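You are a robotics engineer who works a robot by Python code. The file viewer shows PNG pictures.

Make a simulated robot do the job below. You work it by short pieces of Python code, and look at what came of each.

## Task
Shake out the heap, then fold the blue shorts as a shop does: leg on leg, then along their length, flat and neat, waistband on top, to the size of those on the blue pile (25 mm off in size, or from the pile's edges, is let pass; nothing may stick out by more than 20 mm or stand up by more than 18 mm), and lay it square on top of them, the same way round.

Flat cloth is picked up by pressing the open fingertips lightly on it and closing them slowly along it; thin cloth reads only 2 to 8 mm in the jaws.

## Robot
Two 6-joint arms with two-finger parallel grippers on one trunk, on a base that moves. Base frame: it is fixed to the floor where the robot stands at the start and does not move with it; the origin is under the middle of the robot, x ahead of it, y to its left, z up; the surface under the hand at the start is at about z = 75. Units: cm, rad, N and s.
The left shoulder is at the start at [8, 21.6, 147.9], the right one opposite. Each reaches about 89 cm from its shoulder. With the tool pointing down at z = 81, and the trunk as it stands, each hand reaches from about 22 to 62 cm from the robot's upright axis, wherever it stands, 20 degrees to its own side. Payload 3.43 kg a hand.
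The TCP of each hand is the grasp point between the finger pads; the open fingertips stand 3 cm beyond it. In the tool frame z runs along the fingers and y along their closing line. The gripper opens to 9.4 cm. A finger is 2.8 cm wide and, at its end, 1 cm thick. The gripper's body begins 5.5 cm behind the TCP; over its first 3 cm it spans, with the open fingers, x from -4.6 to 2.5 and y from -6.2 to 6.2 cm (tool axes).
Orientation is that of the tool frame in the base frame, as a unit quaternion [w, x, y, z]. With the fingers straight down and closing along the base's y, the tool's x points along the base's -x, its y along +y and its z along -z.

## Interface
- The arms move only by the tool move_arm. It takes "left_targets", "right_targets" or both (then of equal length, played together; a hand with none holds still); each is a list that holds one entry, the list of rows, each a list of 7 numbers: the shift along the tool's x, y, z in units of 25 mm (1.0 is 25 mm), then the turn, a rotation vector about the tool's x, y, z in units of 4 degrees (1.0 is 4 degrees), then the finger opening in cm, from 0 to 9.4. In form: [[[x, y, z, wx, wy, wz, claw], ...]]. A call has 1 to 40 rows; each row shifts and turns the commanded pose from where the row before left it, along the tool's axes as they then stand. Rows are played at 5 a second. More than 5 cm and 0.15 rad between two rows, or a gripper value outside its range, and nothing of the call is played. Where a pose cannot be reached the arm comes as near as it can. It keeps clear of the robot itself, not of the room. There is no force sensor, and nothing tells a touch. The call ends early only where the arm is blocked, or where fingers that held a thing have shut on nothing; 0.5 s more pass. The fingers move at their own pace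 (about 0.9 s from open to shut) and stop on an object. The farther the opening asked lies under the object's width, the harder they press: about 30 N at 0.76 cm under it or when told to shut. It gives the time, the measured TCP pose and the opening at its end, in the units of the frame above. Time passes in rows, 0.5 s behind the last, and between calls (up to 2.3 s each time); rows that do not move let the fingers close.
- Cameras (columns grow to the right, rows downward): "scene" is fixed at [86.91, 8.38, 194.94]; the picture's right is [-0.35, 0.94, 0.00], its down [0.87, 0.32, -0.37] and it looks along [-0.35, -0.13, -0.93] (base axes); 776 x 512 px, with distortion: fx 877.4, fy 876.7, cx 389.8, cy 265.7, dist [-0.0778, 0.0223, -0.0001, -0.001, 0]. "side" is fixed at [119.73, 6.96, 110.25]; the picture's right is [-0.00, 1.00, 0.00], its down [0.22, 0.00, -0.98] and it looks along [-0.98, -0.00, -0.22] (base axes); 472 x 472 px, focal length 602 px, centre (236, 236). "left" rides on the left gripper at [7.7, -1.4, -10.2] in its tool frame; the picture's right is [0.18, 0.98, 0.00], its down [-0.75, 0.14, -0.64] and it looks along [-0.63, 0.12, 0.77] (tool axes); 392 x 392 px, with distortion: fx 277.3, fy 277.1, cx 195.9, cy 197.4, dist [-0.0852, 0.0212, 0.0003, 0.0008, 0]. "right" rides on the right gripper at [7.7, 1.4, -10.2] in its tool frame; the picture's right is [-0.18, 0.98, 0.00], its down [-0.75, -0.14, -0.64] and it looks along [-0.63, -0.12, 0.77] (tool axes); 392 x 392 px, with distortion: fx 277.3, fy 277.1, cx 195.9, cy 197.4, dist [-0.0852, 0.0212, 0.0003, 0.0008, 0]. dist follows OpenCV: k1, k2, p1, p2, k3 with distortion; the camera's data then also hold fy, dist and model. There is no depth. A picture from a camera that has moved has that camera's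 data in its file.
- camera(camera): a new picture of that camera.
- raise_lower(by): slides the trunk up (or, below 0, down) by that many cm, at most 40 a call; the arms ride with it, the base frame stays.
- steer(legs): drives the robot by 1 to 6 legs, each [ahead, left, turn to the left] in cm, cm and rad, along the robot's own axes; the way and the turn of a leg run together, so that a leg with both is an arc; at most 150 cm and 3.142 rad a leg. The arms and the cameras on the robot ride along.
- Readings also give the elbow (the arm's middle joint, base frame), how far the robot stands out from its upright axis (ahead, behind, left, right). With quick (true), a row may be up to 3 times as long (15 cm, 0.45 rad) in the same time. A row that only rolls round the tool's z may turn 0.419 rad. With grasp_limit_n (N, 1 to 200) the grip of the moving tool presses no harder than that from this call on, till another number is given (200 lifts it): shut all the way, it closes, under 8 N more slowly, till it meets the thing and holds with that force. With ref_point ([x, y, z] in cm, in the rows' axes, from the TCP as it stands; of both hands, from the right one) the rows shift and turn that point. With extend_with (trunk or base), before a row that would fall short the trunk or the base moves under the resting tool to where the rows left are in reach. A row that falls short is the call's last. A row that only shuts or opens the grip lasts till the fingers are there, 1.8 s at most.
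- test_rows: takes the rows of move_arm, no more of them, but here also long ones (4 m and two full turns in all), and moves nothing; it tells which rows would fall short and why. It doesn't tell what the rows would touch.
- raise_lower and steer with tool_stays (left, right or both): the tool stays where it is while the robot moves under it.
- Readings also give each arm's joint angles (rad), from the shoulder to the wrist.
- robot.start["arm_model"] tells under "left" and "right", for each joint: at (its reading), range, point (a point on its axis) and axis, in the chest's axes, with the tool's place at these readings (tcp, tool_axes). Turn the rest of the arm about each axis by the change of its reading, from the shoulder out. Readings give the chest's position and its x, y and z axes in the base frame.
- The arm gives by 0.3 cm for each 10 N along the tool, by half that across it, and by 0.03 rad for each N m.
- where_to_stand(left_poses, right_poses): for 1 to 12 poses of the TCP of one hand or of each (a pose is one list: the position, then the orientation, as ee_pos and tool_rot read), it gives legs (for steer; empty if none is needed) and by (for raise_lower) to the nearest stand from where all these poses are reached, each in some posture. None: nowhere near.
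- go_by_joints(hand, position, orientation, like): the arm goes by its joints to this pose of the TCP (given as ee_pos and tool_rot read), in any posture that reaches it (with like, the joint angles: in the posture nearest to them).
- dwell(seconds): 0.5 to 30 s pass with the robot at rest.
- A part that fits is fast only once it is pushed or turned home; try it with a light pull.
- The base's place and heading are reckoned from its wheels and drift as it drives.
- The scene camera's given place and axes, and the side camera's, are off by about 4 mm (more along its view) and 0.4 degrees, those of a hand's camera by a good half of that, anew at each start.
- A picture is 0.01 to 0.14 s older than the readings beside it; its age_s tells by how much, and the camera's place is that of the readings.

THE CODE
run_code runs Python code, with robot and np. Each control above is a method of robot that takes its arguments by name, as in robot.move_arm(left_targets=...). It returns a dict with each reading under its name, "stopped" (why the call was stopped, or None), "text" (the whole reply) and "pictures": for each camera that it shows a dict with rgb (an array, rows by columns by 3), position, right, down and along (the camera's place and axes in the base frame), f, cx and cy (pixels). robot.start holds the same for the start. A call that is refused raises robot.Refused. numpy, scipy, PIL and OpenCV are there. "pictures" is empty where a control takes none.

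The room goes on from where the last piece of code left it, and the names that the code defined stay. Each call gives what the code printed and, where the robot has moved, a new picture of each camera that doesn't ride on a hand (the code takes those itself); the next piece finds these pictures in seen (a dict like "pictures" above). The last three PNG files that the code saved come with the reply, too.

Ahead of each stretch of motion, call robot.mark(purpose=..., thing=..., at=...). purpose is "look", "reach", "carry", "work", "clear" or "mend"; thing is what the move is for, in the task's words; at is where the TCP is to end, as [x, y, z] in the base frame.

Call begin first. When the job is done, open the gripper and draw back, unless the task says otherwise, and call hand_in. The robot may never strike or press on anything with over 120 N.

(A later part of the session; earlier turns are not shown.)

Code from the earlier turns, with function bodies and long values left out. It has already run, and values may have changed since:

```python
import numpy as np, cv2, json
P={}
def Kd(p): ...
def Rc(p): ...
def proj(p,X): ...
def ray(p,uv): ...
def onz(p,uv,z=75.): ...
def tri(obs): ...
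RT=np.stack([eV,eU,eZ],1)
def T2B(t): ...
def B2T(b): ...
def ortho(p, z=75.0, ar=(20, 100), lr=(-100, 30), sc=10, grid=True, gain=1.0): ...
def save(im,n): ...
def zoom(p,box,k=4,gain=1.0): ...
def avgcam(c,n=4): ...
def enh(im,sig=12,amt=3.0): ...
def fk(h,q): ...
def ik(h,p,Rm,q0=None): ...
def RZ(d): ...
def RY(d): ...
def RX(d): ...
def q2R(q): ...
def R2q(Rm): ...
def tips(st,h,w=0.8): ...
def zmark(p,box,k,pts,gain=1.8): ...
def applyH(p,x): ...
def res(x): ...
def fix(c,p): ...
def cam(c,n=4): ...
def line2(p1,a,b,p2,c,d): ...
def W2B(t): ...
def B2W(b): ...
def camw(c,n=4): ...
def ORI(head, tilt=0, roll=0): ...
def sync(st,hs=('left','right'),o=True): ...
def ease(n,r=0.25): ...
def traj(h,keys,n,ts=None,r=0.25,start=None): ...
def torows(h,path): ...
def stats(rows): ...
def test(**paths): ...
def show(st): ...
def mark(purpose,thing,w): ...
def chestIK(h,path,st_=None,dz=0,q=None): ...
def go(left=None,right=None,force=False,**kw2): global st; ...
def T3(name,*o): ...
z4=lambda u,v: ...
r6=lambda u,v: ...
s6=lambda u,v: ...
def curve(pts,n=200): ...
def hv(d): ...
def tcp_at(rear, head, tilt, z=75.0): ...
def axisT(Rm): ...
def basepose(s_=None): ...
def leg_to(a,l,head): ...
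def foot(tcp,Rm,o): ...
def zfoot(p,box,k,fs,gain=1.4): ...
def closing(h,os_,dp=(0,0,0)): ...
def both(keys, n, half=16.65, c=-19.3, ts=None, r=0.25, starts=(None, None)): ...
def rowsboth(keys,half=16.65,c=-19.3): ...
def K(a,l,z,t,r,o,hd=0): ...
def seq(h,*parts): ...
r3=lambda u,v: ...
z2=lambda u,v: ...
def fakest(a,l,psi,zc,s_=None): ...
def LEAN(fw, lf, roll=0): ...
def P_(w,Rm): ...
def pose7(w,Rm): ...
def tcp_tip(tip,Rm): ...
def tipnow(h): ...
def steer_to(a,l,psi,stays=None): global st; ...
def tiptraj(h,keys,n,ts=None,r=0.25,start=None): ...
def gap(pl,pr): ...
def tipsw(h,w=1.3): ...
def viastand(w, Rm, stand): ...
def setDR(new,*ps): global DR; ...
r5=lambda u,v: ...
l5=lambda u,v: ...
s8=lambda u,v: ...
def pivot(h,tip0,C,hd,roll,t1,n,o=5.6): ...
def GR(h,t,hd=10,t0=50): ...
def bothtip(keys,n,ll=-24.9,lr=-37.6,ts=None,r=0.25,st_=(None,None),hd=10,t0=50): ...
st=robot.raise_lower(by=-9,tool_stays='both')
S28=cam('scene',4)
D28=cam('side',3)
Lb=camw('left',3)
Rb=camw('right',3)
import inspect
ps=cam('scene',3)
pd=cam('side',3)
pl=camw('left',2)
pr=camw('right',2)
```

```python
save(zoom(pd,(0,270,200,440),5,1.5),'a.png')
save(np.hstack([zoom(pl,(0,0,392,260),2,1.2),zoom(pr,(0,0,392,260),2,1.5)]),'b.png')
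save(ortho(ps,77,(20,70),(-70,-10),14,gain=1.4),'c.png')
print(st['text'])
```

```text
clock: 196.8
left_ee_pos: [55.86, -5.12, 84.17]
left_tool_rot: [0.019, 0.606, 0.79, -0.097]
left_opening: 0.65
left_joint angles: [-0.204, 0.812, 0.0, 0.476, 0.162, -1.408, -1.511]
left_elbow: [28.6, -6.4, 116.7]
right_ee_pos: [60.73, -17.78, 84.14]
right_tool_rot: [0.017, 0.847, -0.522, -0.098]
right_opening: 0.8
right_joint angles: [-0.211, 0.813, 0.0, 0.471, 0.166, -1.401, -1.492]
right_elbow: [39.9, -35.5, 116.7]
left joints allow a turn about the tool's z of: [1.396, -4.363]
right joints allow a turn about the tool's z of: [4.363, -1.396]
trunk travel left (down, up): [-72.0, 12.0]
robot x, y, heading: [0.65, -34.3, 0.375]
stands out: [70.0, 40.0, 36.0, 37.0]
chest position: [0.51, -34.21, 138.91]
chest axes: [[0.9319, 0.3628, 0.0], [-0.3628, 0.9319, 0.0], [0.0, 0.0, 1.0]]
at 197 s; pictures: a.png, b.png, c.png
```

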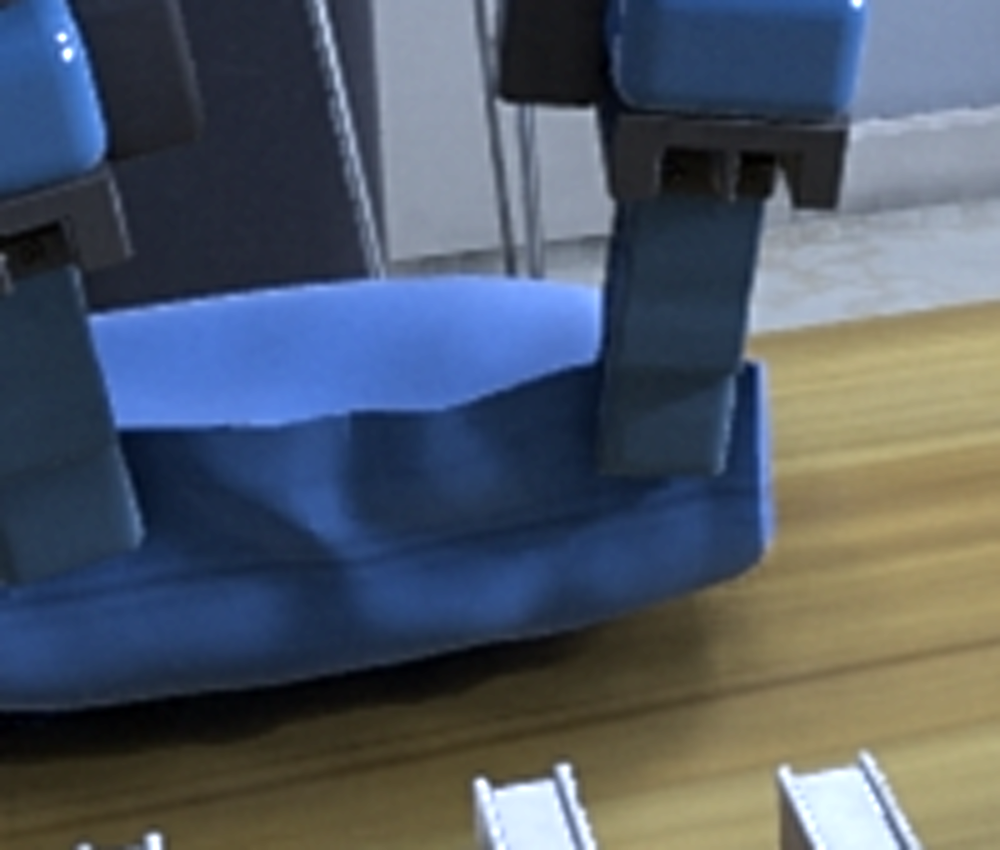

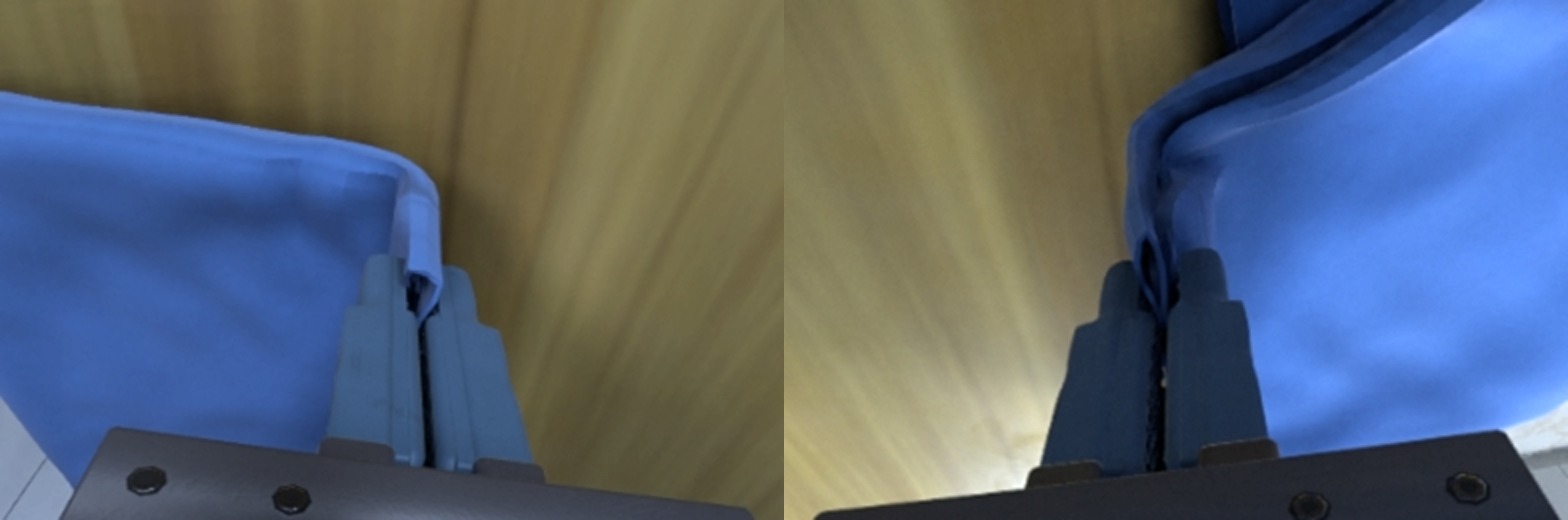

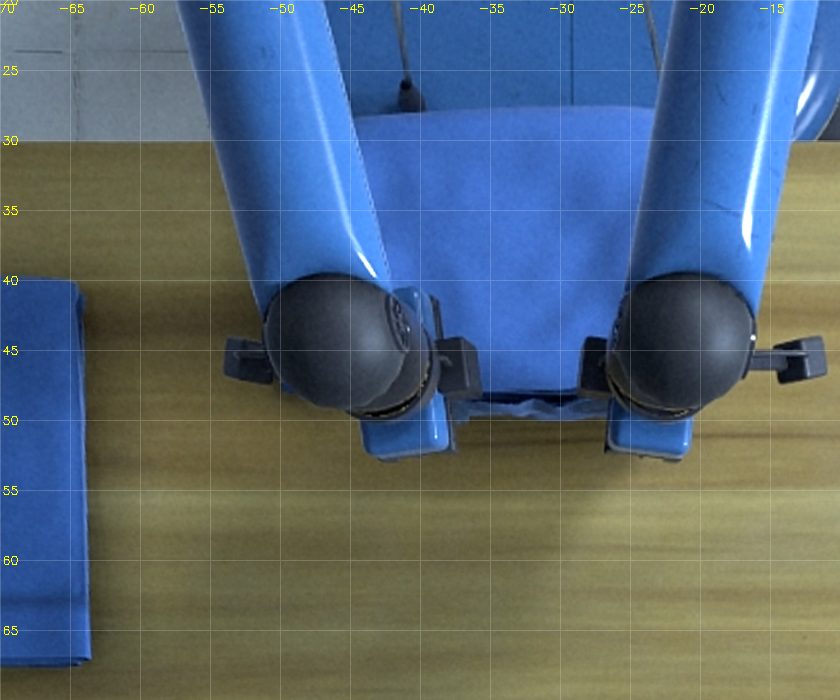

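```python
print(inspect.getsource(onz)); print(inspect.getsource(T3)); 
def ray(p,uv):
    q0=onz(p,uv,60.); q1=onz(p,uv,90.)
    return np.array(q0),np.array(q1)
print(ray(pd,(152.4,342.4)))
```

```text
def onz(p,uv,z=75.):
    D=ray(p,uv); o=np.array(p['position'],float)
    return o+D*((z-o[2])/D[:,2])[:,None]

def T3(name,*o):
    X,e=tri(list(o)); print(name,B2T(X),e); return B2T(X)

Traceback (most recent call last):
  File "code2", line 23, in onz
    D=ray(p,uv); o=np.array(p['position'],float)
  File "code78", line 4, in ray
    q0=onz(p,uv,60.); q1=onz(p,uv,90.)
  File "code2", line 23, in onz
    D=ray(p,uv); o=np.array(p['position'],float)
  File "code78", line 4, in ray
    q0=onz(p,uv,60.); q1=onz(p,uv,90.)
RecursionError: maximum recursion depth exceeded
at 197 s; pictures: none, as the robot has not moved
```

```python
def ray(p,uv):
    K,d=Kd(p); uv=np.atleast_2d(np.array(uv,float))
    n=cv2.undistortPointsIter(uv.reshape(-1,1,2),K,d,None,None,(3,50,1e-9)).reshape(-1,2)
    D=np.c_[n,np.ones(len(n))]@Rc(p)
    return D/np.linalg.norm(D,axis=1,keepdims=True)
def onplane(p,uv,ax,val):
    D=ray(p,uv)@RT; o=np.array(p['position'],float)@RT
    return o+D*((val-o[ax])/D[:,ax])[:,None]
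print('chk',B2T(onz(ps,[[350,219]])),onplane(ps,[[350,219]],2,75))
print('band top, bend (a=50):',onplane(pd,[[152.4,342.4],[154,380],[100,348],[60,356],[60,408],[120,391]],0,50.2))
print('loop top a=30',onplane(pd,[[20,333],[60,327],[90,325],[118,327]],0,30))
# left hand cam: profile along centre fold plane l=-22
print('left profile',onplane(pl,[[219,135],[219,100],[200,79],[160,67],[100,58],[0,46]],1,-22.0))
for z in (77,78,79): print(z,onplane(ps,[[250,208],[300,205],[340,204],[375,205]],2,z))
```

```text
chk [[ 29.17 -27.58  75.  ]] [[ 29.17 -27.58  75.  ]]
band top, bend (a=50): [[ 50.2  -22.21  82.94]
 [ 50.2  -22.16  78.24]
 [ 50.2  -28.16  83.16]
 [ 50.2  -32.49  82.88]
 [ 50.2  -32.86  76.73]
 [ 50.2  -26.16  77.57]]
loop top a=30 [[ 30.   -36.37  78.5 ]
 [ 30.   -30.98  78.64]
 [ 30.   -26.81  78.37]
 [ 30.   -22.8   77.5 ]]
left profile [[ 50.64 -22.    83.5 ]
 [ 50.33 -22.    80.46]
 [ 49.05 -22.    78.36]
 [ 46.52 -22.    77.45]
 [ 42.66 -22.    77.14]
 [ 35.52 -22.    76.81]]
77 [[ 28.08 -42.38  77.  ]
 [ 27.69 -34.95  77.  ]
 [ 27.61 -29.    77.  ]
 [ 27.85 -23.79  77.  ]]
78 [[ 28.55 -42.22  78.  ]
 [ 28.17 -34.85  78.  ]
 [ 28.09 -28.95  78.  ]
 [ 28.33 -23.79  78.  ]]
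79 [[ 29.03 -42.06  79.  ]
 [ 28.65 -34.75  79.  ]
 [ 28.57 -28.9   79.  ]
 [ 28.8  -23.78  79.  ]]
at 197 s; pictures: none, as the robot has not moved
```

```python
p0={h:closing(h,[2.6]) for h in('left','right')}
pl_,pr_=bothtip([(55.4,81.0,8,9.4)],5,st_=(p0['left'][-1],p0['right'][-1]))
test(left=p0['left']+pl_,right=p0['right']+pr_)
```

```text
left_targets 6 (np.float64(1.13), np.float64(0.069))
right_targets 6 (np.float64(1.13), np.float64(0.069))
every row is in reach
at 197 s; pictures: scene, side
```

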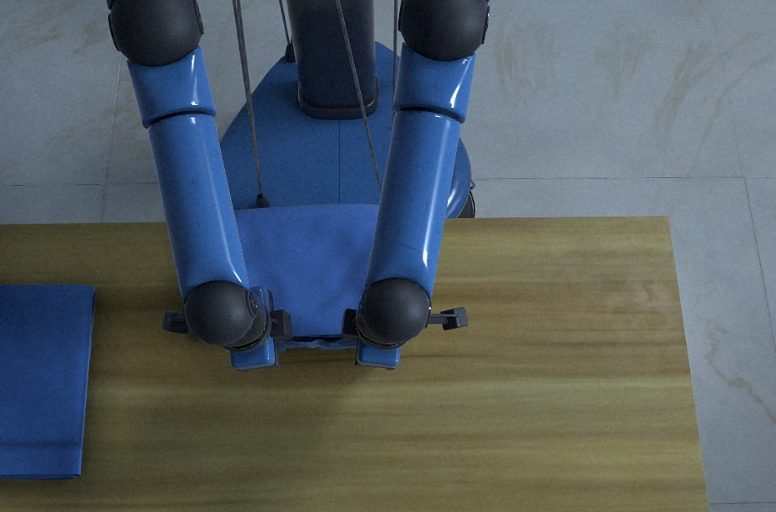

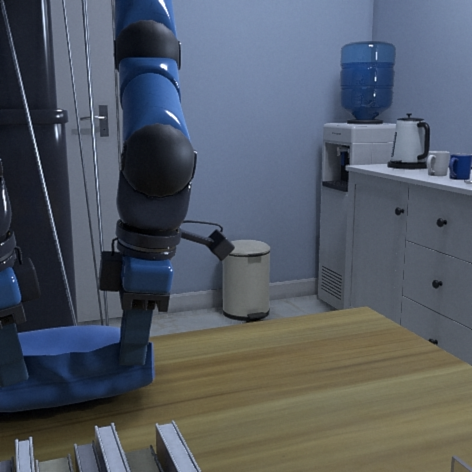

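```python
mark('work','blue shorts: lay the waistband down',tcp_tip([55.4,-24.9,81.0],GR('left',8)))
go(left=p0['left']+pl_,right=p0['right']+pr_)
ps=cam('scene',3); pd=cam('side',3); pl=camw('left',2); pr=camw('right',2)
save(zoom(pd,(0,270,200,440),5,1.5),'a.png')
save(np.hstack([zoom(pl,(0,0,392,392),2,1.2),zoom(pr,(0,0,392,392),2,1.5)]),'b.png')
save(ortho(ps,76.5,(20,70),(-70,-10),14,gain=1.4),'c.png')
```

```text
left W [ 55.07 -24.38  83.94] err [ 0.06  0.12 -0.01] rot err 0.2 open 9.39 q [-0.206, 0.738, 0.0, 0.613, 0.112, -1.199, -1.52]
right W [ 55.04 -38.04  83.93] err [ 0.03 -0.04 -0.02] rot err 0.2 open 9.39 q [-0.216, 0.737, 0.0, 0.618, 0.105, -1.197, -1.497]
clock 199.1 chest [-11.64 -31.77 138.91] stopped None
["left joints allow a turn about the tool's z of: [1.396, -4.538]", "right joints allow a turn about the tool's z of: [4.363, -1.396]"]
at 199 s; pictures: scene, side, a.png, b.png, c.png
```

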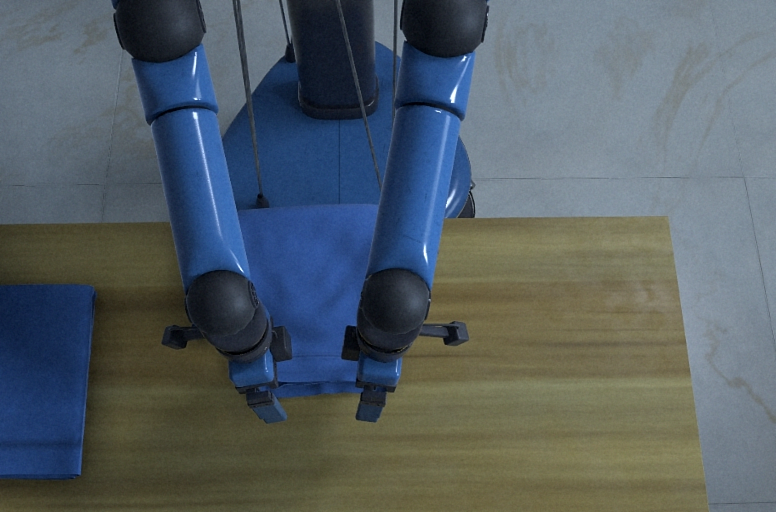

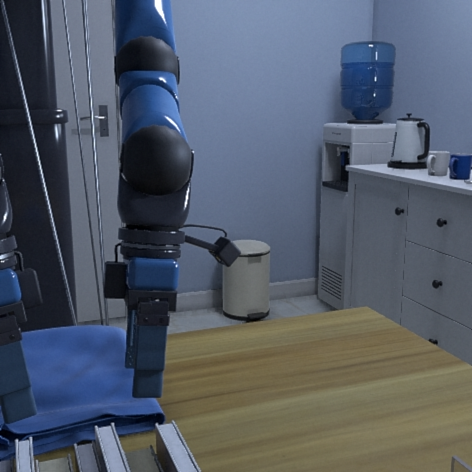

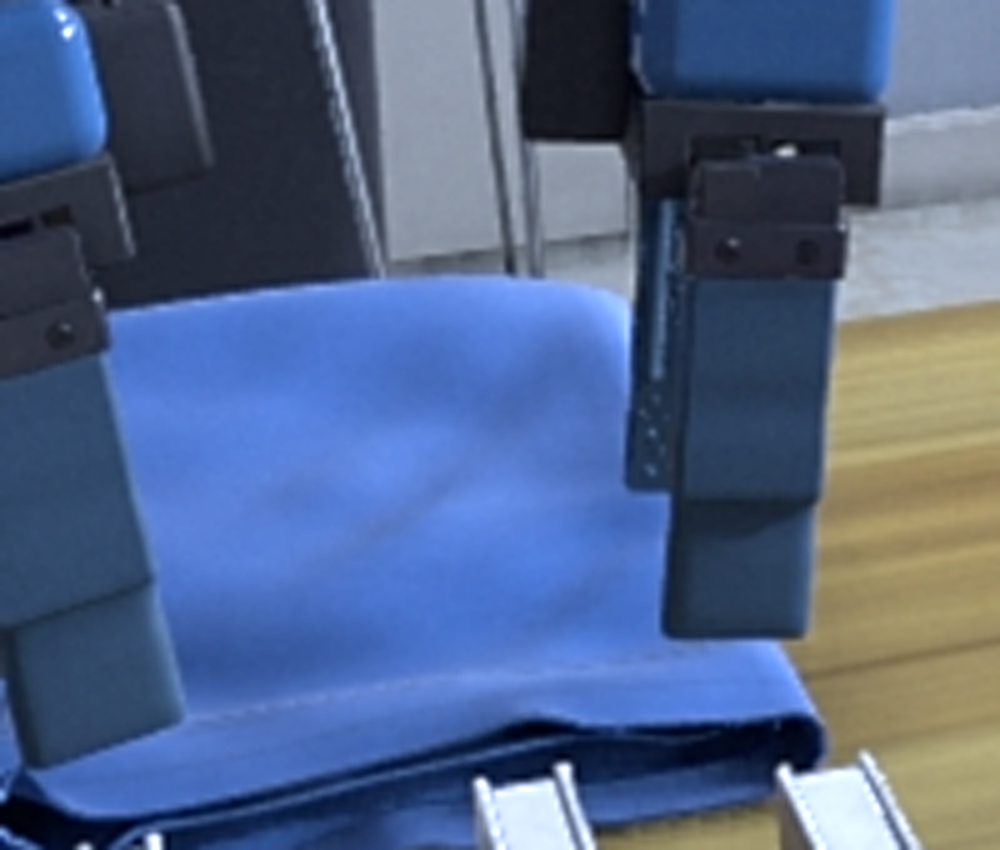

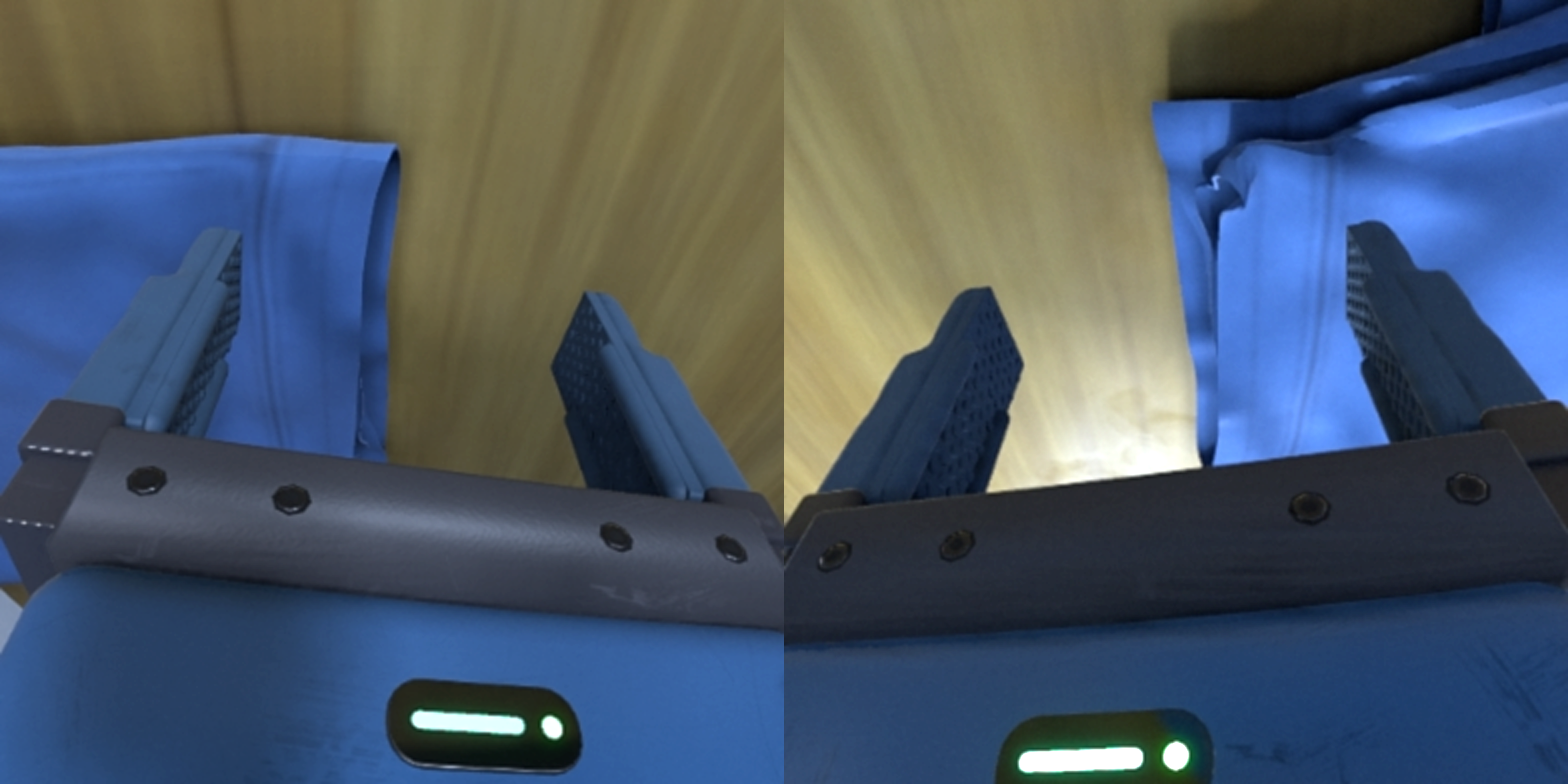

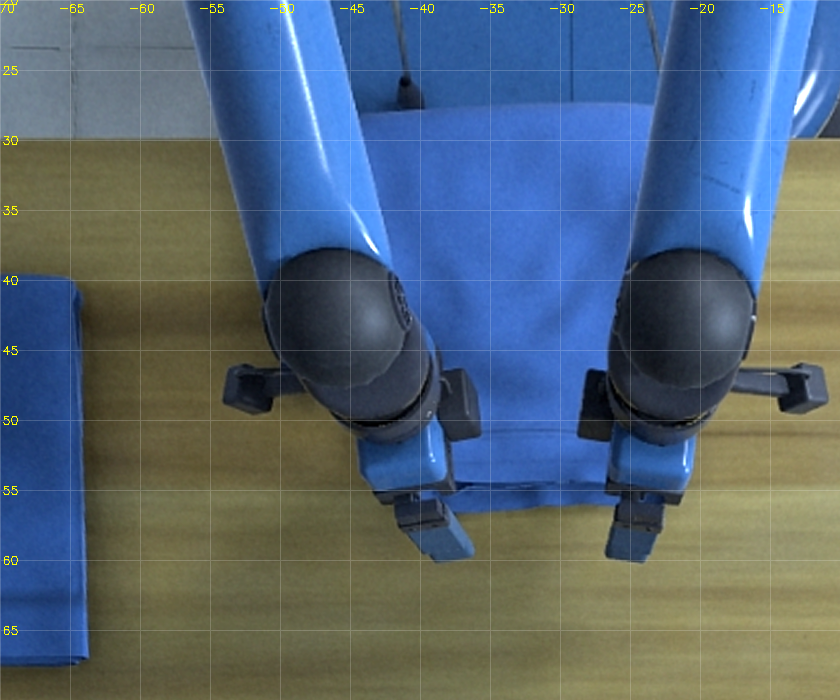

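```python
save(ortho(pl,76.3,(20,65),(-45,-10),20,gain=1.2),'a.png')
save(ortho(pr,76.3,(20,65),(-60,-25),20,gain=1.2),'b.png')
print(B2T(pl['position']),B2T(pr['position']))
```

```text
[ 52.83 -15.17  92.96] [ 53.01 -46.96  92.75]
at 199 s; pictures: a.png, b.png
```

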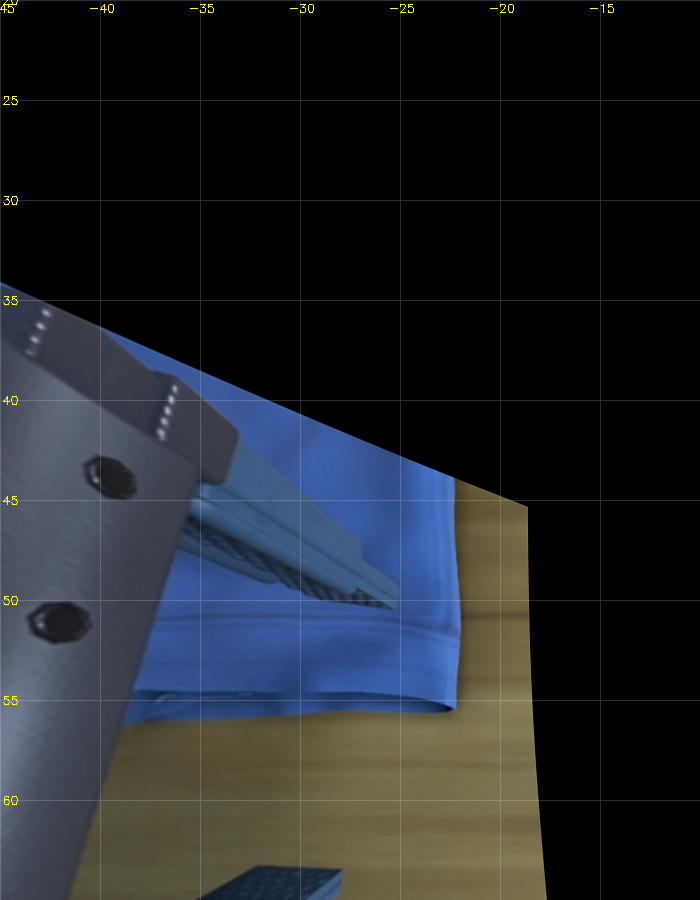

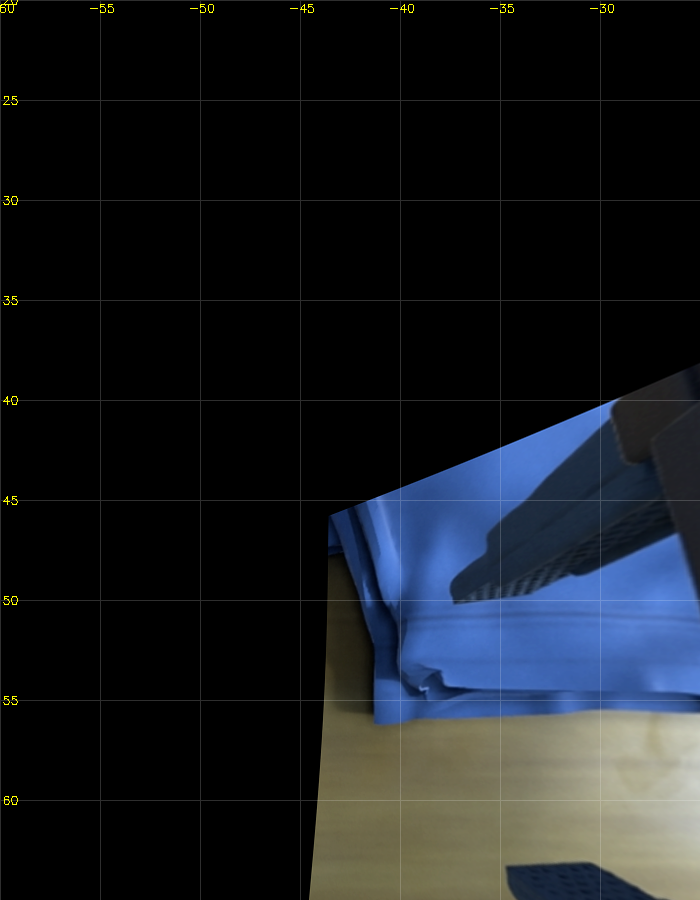

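```python
ps=cam('scene',6)
save(np.hstack([zoom(ps,(0,270,120,490),5,1.8)]),'a.png')
save(ortho(ps,77.3,(35,72),(-82,-58),24,gain=1.8),'b.png')
print([k for k in P.keys()] if isinstance(P,dict) else None)
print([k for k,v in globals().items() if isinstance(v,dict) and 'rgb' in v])
```

```text
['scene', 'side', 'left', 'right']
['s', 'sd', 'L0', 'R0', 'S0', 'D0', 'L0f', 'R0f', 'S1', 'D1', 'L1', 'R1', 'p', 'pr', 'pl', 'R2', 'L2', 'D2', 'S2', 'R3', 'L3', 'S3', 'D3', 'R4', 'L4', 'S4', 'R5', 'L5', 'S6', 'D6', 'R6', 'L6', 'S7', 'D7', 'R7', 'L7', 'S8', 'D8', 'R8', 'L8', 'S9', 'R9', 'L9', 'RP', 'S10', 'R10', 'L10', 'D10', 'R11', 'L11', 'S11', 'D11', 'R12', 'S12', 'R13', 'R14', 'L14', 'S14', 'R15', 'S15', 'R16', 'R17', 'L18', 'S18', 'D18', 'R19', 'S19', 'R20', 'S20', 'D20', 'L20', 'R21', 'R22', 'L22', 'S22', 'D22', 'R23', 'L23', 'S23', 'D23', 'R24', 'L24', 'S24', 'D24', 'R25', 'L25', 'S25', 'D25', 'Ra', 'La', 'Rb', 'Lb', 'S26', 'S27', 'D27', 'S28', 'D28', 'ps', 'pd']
at 199 s; pictures: a.png, b.png
```

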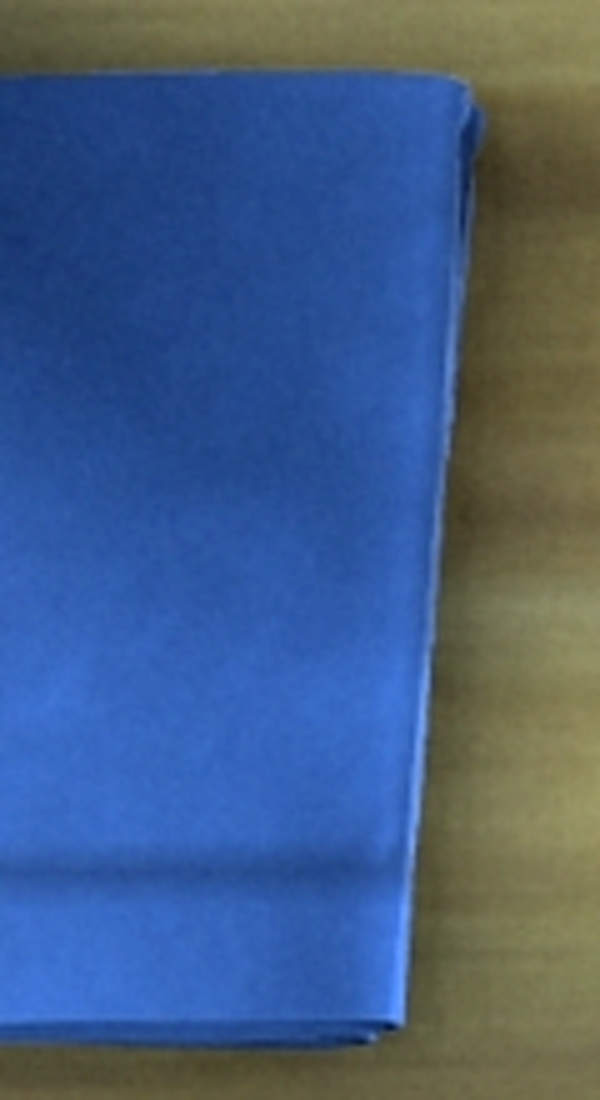

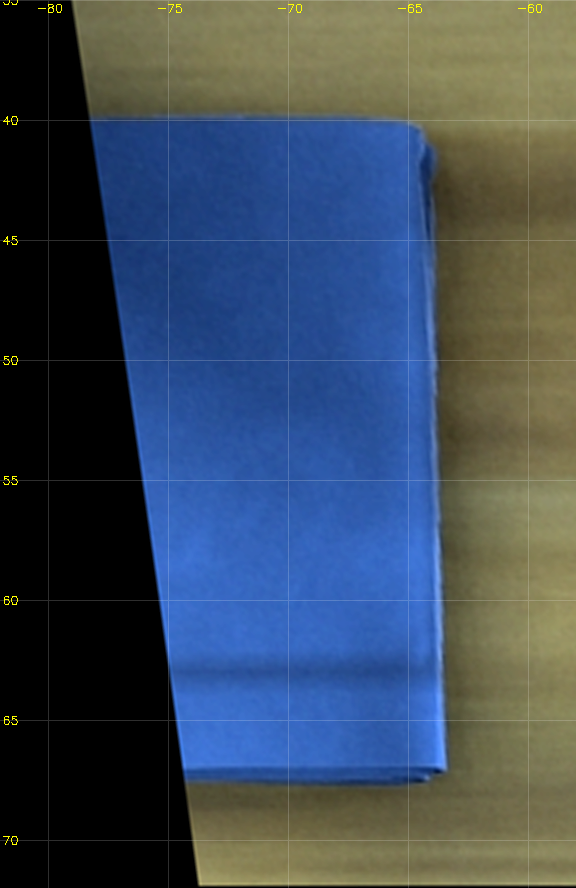

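```python
LL,LR=-24.4,-44.5
OO=7.0
hov={'left':tiptraj('left',[([47,LL,82.5],GR('left',4,5),8.5),([31.5,LL,81.5],ORI(0,-1,-90),OO)],9),
     'right':tiptraj('right',[([47,-40,82.5],GR('right',4,5),8.5),([31.5,LR,81.5],ORI(0,-1,90),OO)],9)}
pv={'left':pivot('left',[27.7,LL,76.05],[28.9,LL,76.1],0,-90,52,12,OO),'right':pivot('right',[27.7,LR,76.05],[28.9,LR,76.1],0,90,52,12,OO)}
for h in hov:
    print(chestIK(h,hov[h]+pv[h])[[0,8,9,13,17,20]])
test(left=hov['left']+pv['left'],right=hov['right']+pv['right'])
```

```text
[[-0.22  0.67  0.76  0.1  -1.28 -1.49  0.  ]
 [-0.38  0.08  1.67  0.01 -1.76 -1.19  0.  ]
 [-0.43 -0.04  1.63 -0.01 -1.58 -1.14  0.  ]
 [-0.55 -0.21  1.76 -0.19 -1.25 -1.    0.  ]
 [-0.71 -0.34  1.71 -0.6  -0.87 -0.59  0.  ]
 [-0.79 -0.35  1.62 -0.93 -0.77 -0.26  0.  ]]
[[-0.22  0.67  0.76  0.1  -1.28 -1.48  0.  ]
 [-0.24  0.03  1.73  0.   -1.77 -1.33  0.  ]
 [-0.27 -0.1   1.69 -0.01 -1.58 -1.29  0.  ]
 [-0.35 -0.28  1.82 -0.13 -1.21 -1.19  0.  ]
 [-0.49 -0.42  1.77 -0.49 -0.74 -0.82  0.  ]
 [-0.56 -0.44  1.68 -0.86 -0.58 -0.43  0.  ]]
left_targets 21 (np.float64(6.59), np.float64(0.095))
right_targets 21 (np.float64(6.59), np.float64(0.095))
every row is in reach
at 199 s; pictures: scene, side
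```

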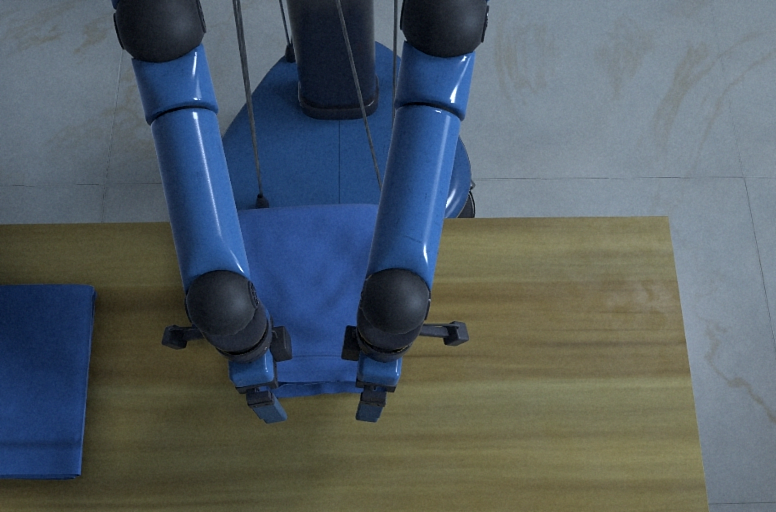

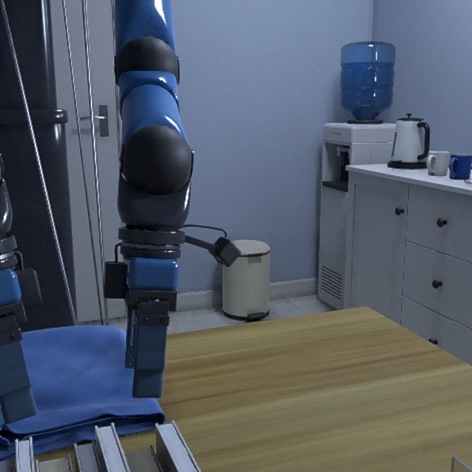

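```python
mark('reach','blue shorts: length fold at the table edge',[31.5,LL,84.5])
go(left=hov['left'],right=hov['right'])
ps=cam('scene',3); pd=cam('side',3); pl=camw('left',2); pr=camw('right',2)
S30,D30,L30,R30=ps,pd,pl,pr
save(zoom(pd,(0,270,200,440),5,1.5),'a.png')
save(np.hstack([zoom(pl,(0,0,392,392),2,1.2),zoom(pr,(0,0,392,392),2,1.5)]),'b.png')
save(ortho(ps,76.3,(20,70),(-70,-10),14,gain=1.4),'c.png')
```

```text
left W [ 31.48 -24.36  84.44] err [-0.07  0.04 -0.06] rot err 0.4 open 6.99 q [-0.386, 0.075, 0.0, 1.672, 0.005, -1.761, -1.185]
right W [ 31.5  -44.58  84.37] err [-0.05 -0.08 -0.13] rot err 0.3 open 7.11 q [-0.237, 0.023, 0.0, 1.73, 0.002, -1.768, -1.325]
clock 201.2 chest [-11.68 -31.77 138.91] stopped None
["left joints allow a turn about the tool's z of: [1.745, -4.189]", "right joints allow a turn about the tool's z of: [4.189, -1.571]"]
at 201 s; pictures: scene, side, a.png, b.png, c.png
```

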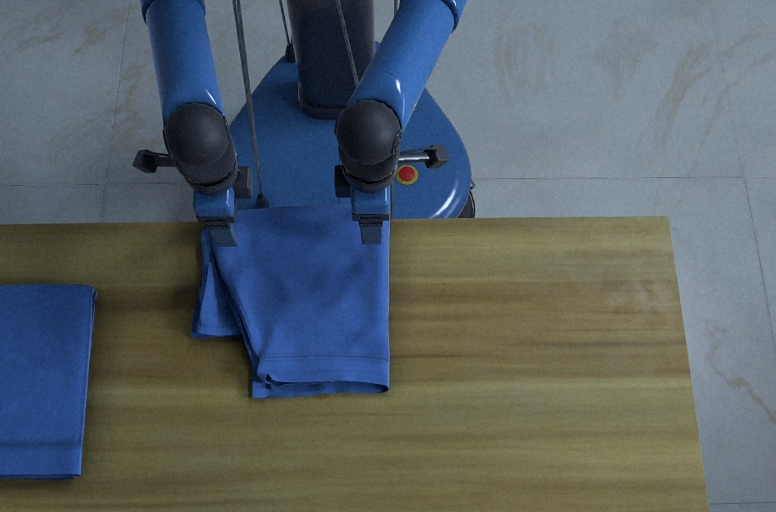

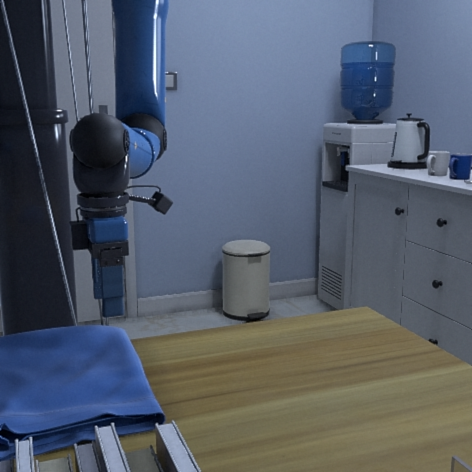

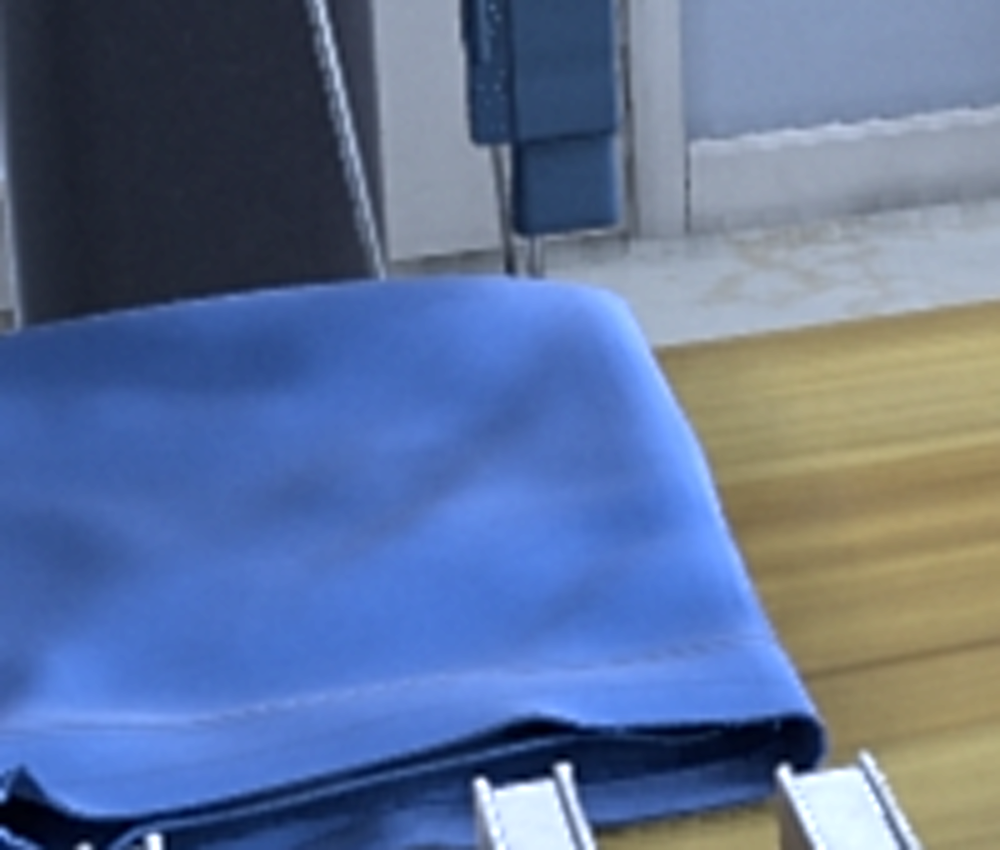

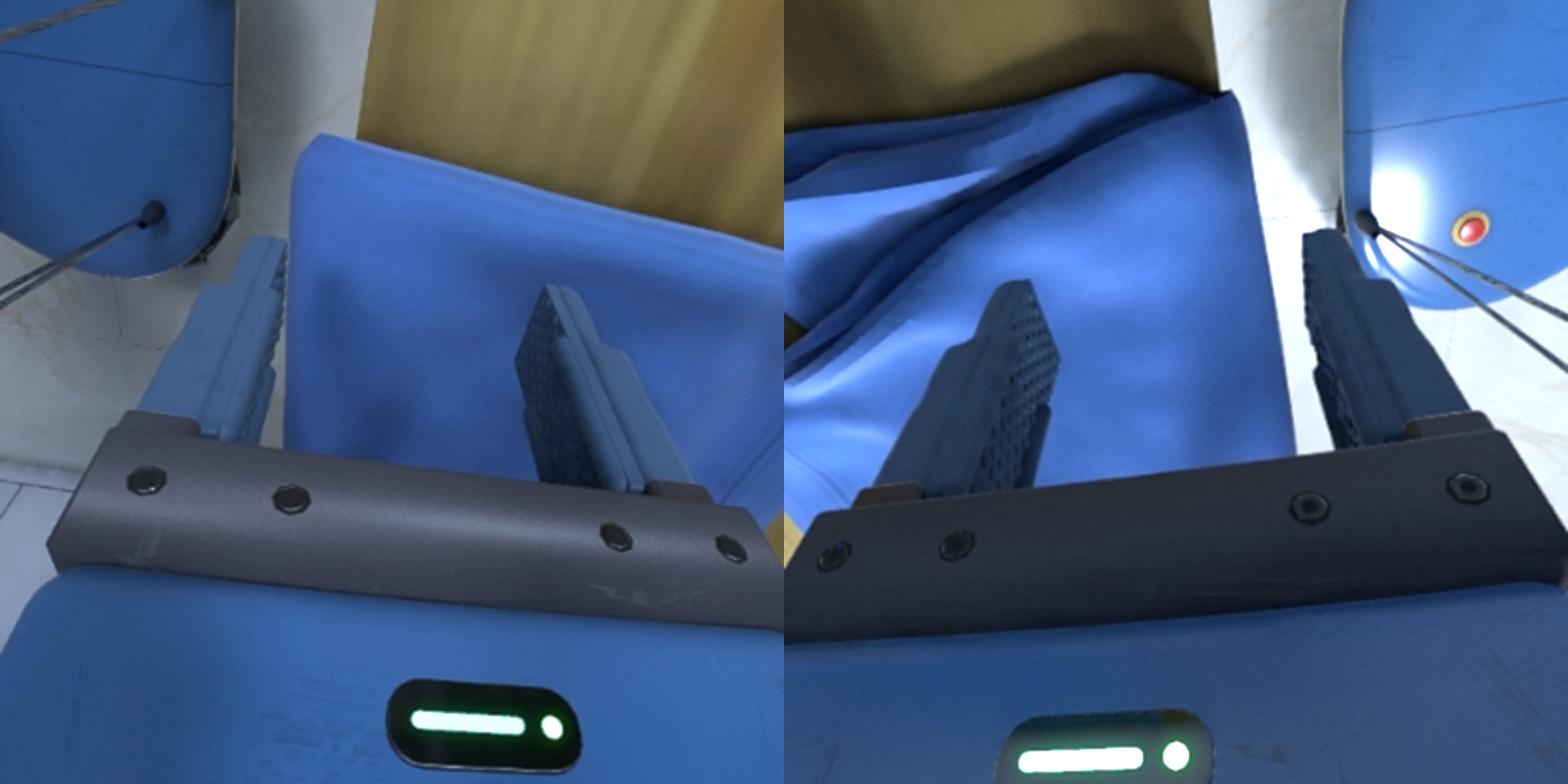

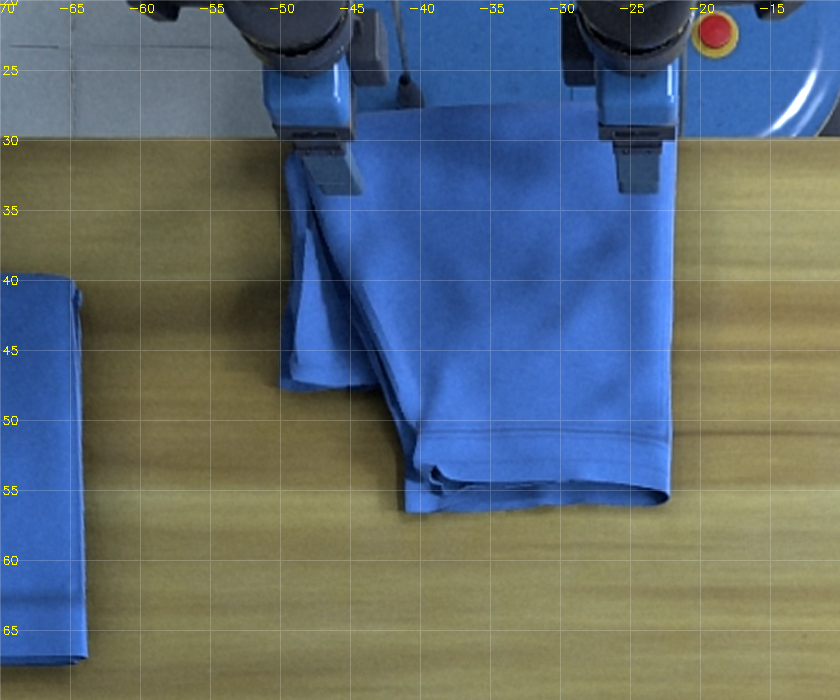

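```python
save(np.hstack([ortho(pr,76.3,(22,45),(-55,-35),30,gain=1.3),ortho(pl,76.3,(22,45),(-35,-15),30,gain=1.2)]),'a.png')
print('table edge L',onplane(pl,[[188,2],[180,62]],2,75),'R',onplane(pr,[[213.5,2],[217.5,40]],2,75))
save(zoom(ps,(180,190,400,410),4,1.5),'b.png')
```

```text
table edge L [[ 29.1  -17.96  75.  ]
 [ 29.18 -21.49  75.  ]] R [[ 28.87 -50.72  75.  ]
 [ 28.93 -48.62  75.  ]]
at 201 s; pictures: a.png, b.png
```

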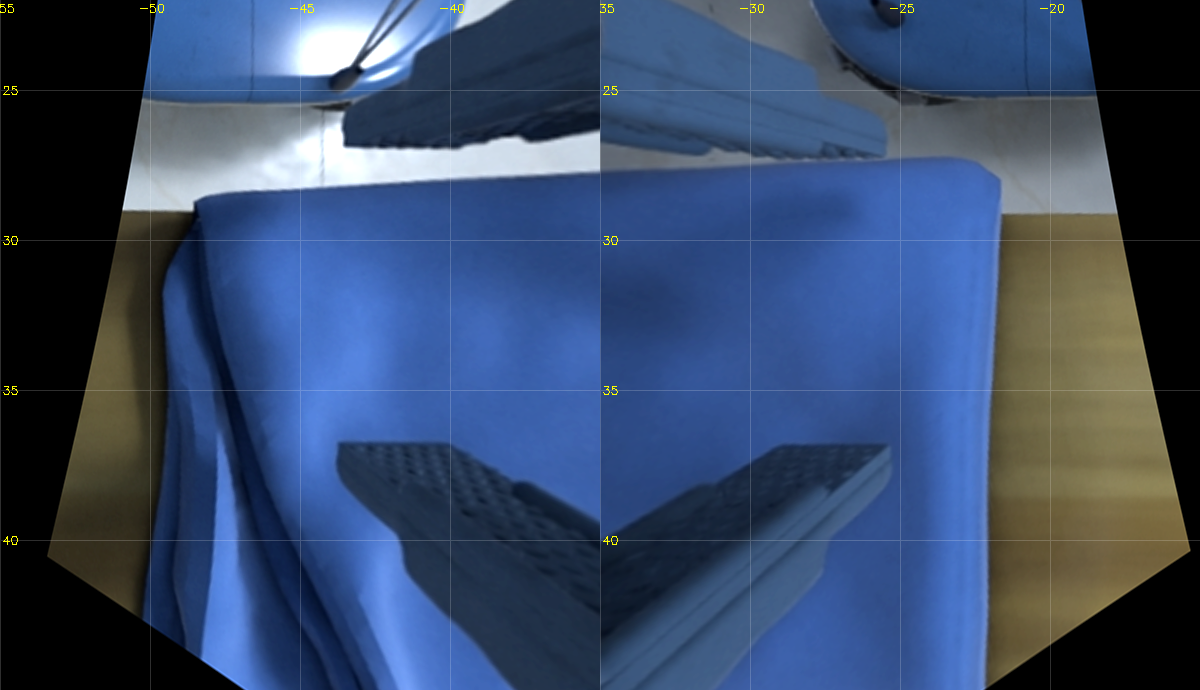

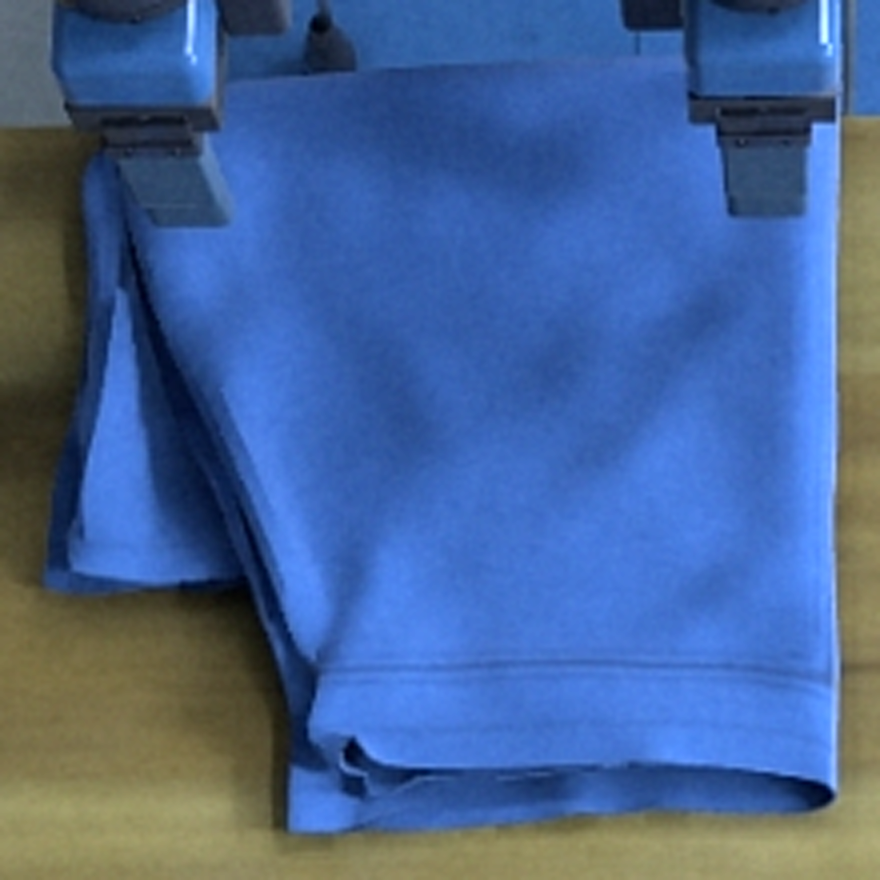

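```python
RL,RR=ORI(0,-1,-90),ORI(0,-1,90)
pl_=tiptraj('left',[([30.0,LL,79.0],RL,OO),([29.0,LL,76.1],RL,OO)],5)
pr_=tiptraj('right',[([30.2,LR,79.0],RR,OO),([29.2,LR,76.1],RR,OO)],5)
pl_+=tiptraj('left',[([27.4,LL,76.05],RL,OO)],4,start=pl_[-1])
pr_+=tiptraj('right',[([27.0,LR,76.05],RR,OO)],4,start=pr_[-1])
mark('work','blue shorts: slide the fold over the table edge',[27.4,LL,79.05])
go(left=pl_,right=pr_)
ps=cam('scene',3); pd=cam('side',3); pl=camw('left',2); pr=camw('right',2)
save(zoom(pd,(0,270,200,440),5,1.5),'a.png')
save(np.hstack([zoom(pl,(0,0,392,392),2,1.2),zoom(pr,(0,0,392,392),2,1.5)]),'b.png')
save(ortho(ps,76.3,(20,70),(-70,-10),14,gain=1.4),'c.png')
```

```text
left W [ 27.45 -24.39  79.05] err [0.   0.01 0.  ] rot err 0.5 open 6.99 q [-0.429, -0.026, 0.0, 1.618, 0.005, -1.604, -1.141]
right W [ 27.12 -44.49  79.03] err [ 0.07  0.01 -0.02] rot err 0.7 open 7.14 q [-0.274, -0.094, 0.0, 1.688, 0.002, -1.602, -1.29]
clock 203.3 chest [-11.7  -31.76 138.91] stopped None
["left joints allow a turn about the tool's z of: [1.745, -4.014]", "right joints allow a turn about the tool's z of: [4.189, -1.571]"]
at 203 s; pictures: scene, side, a.png, b.png, c.png
```

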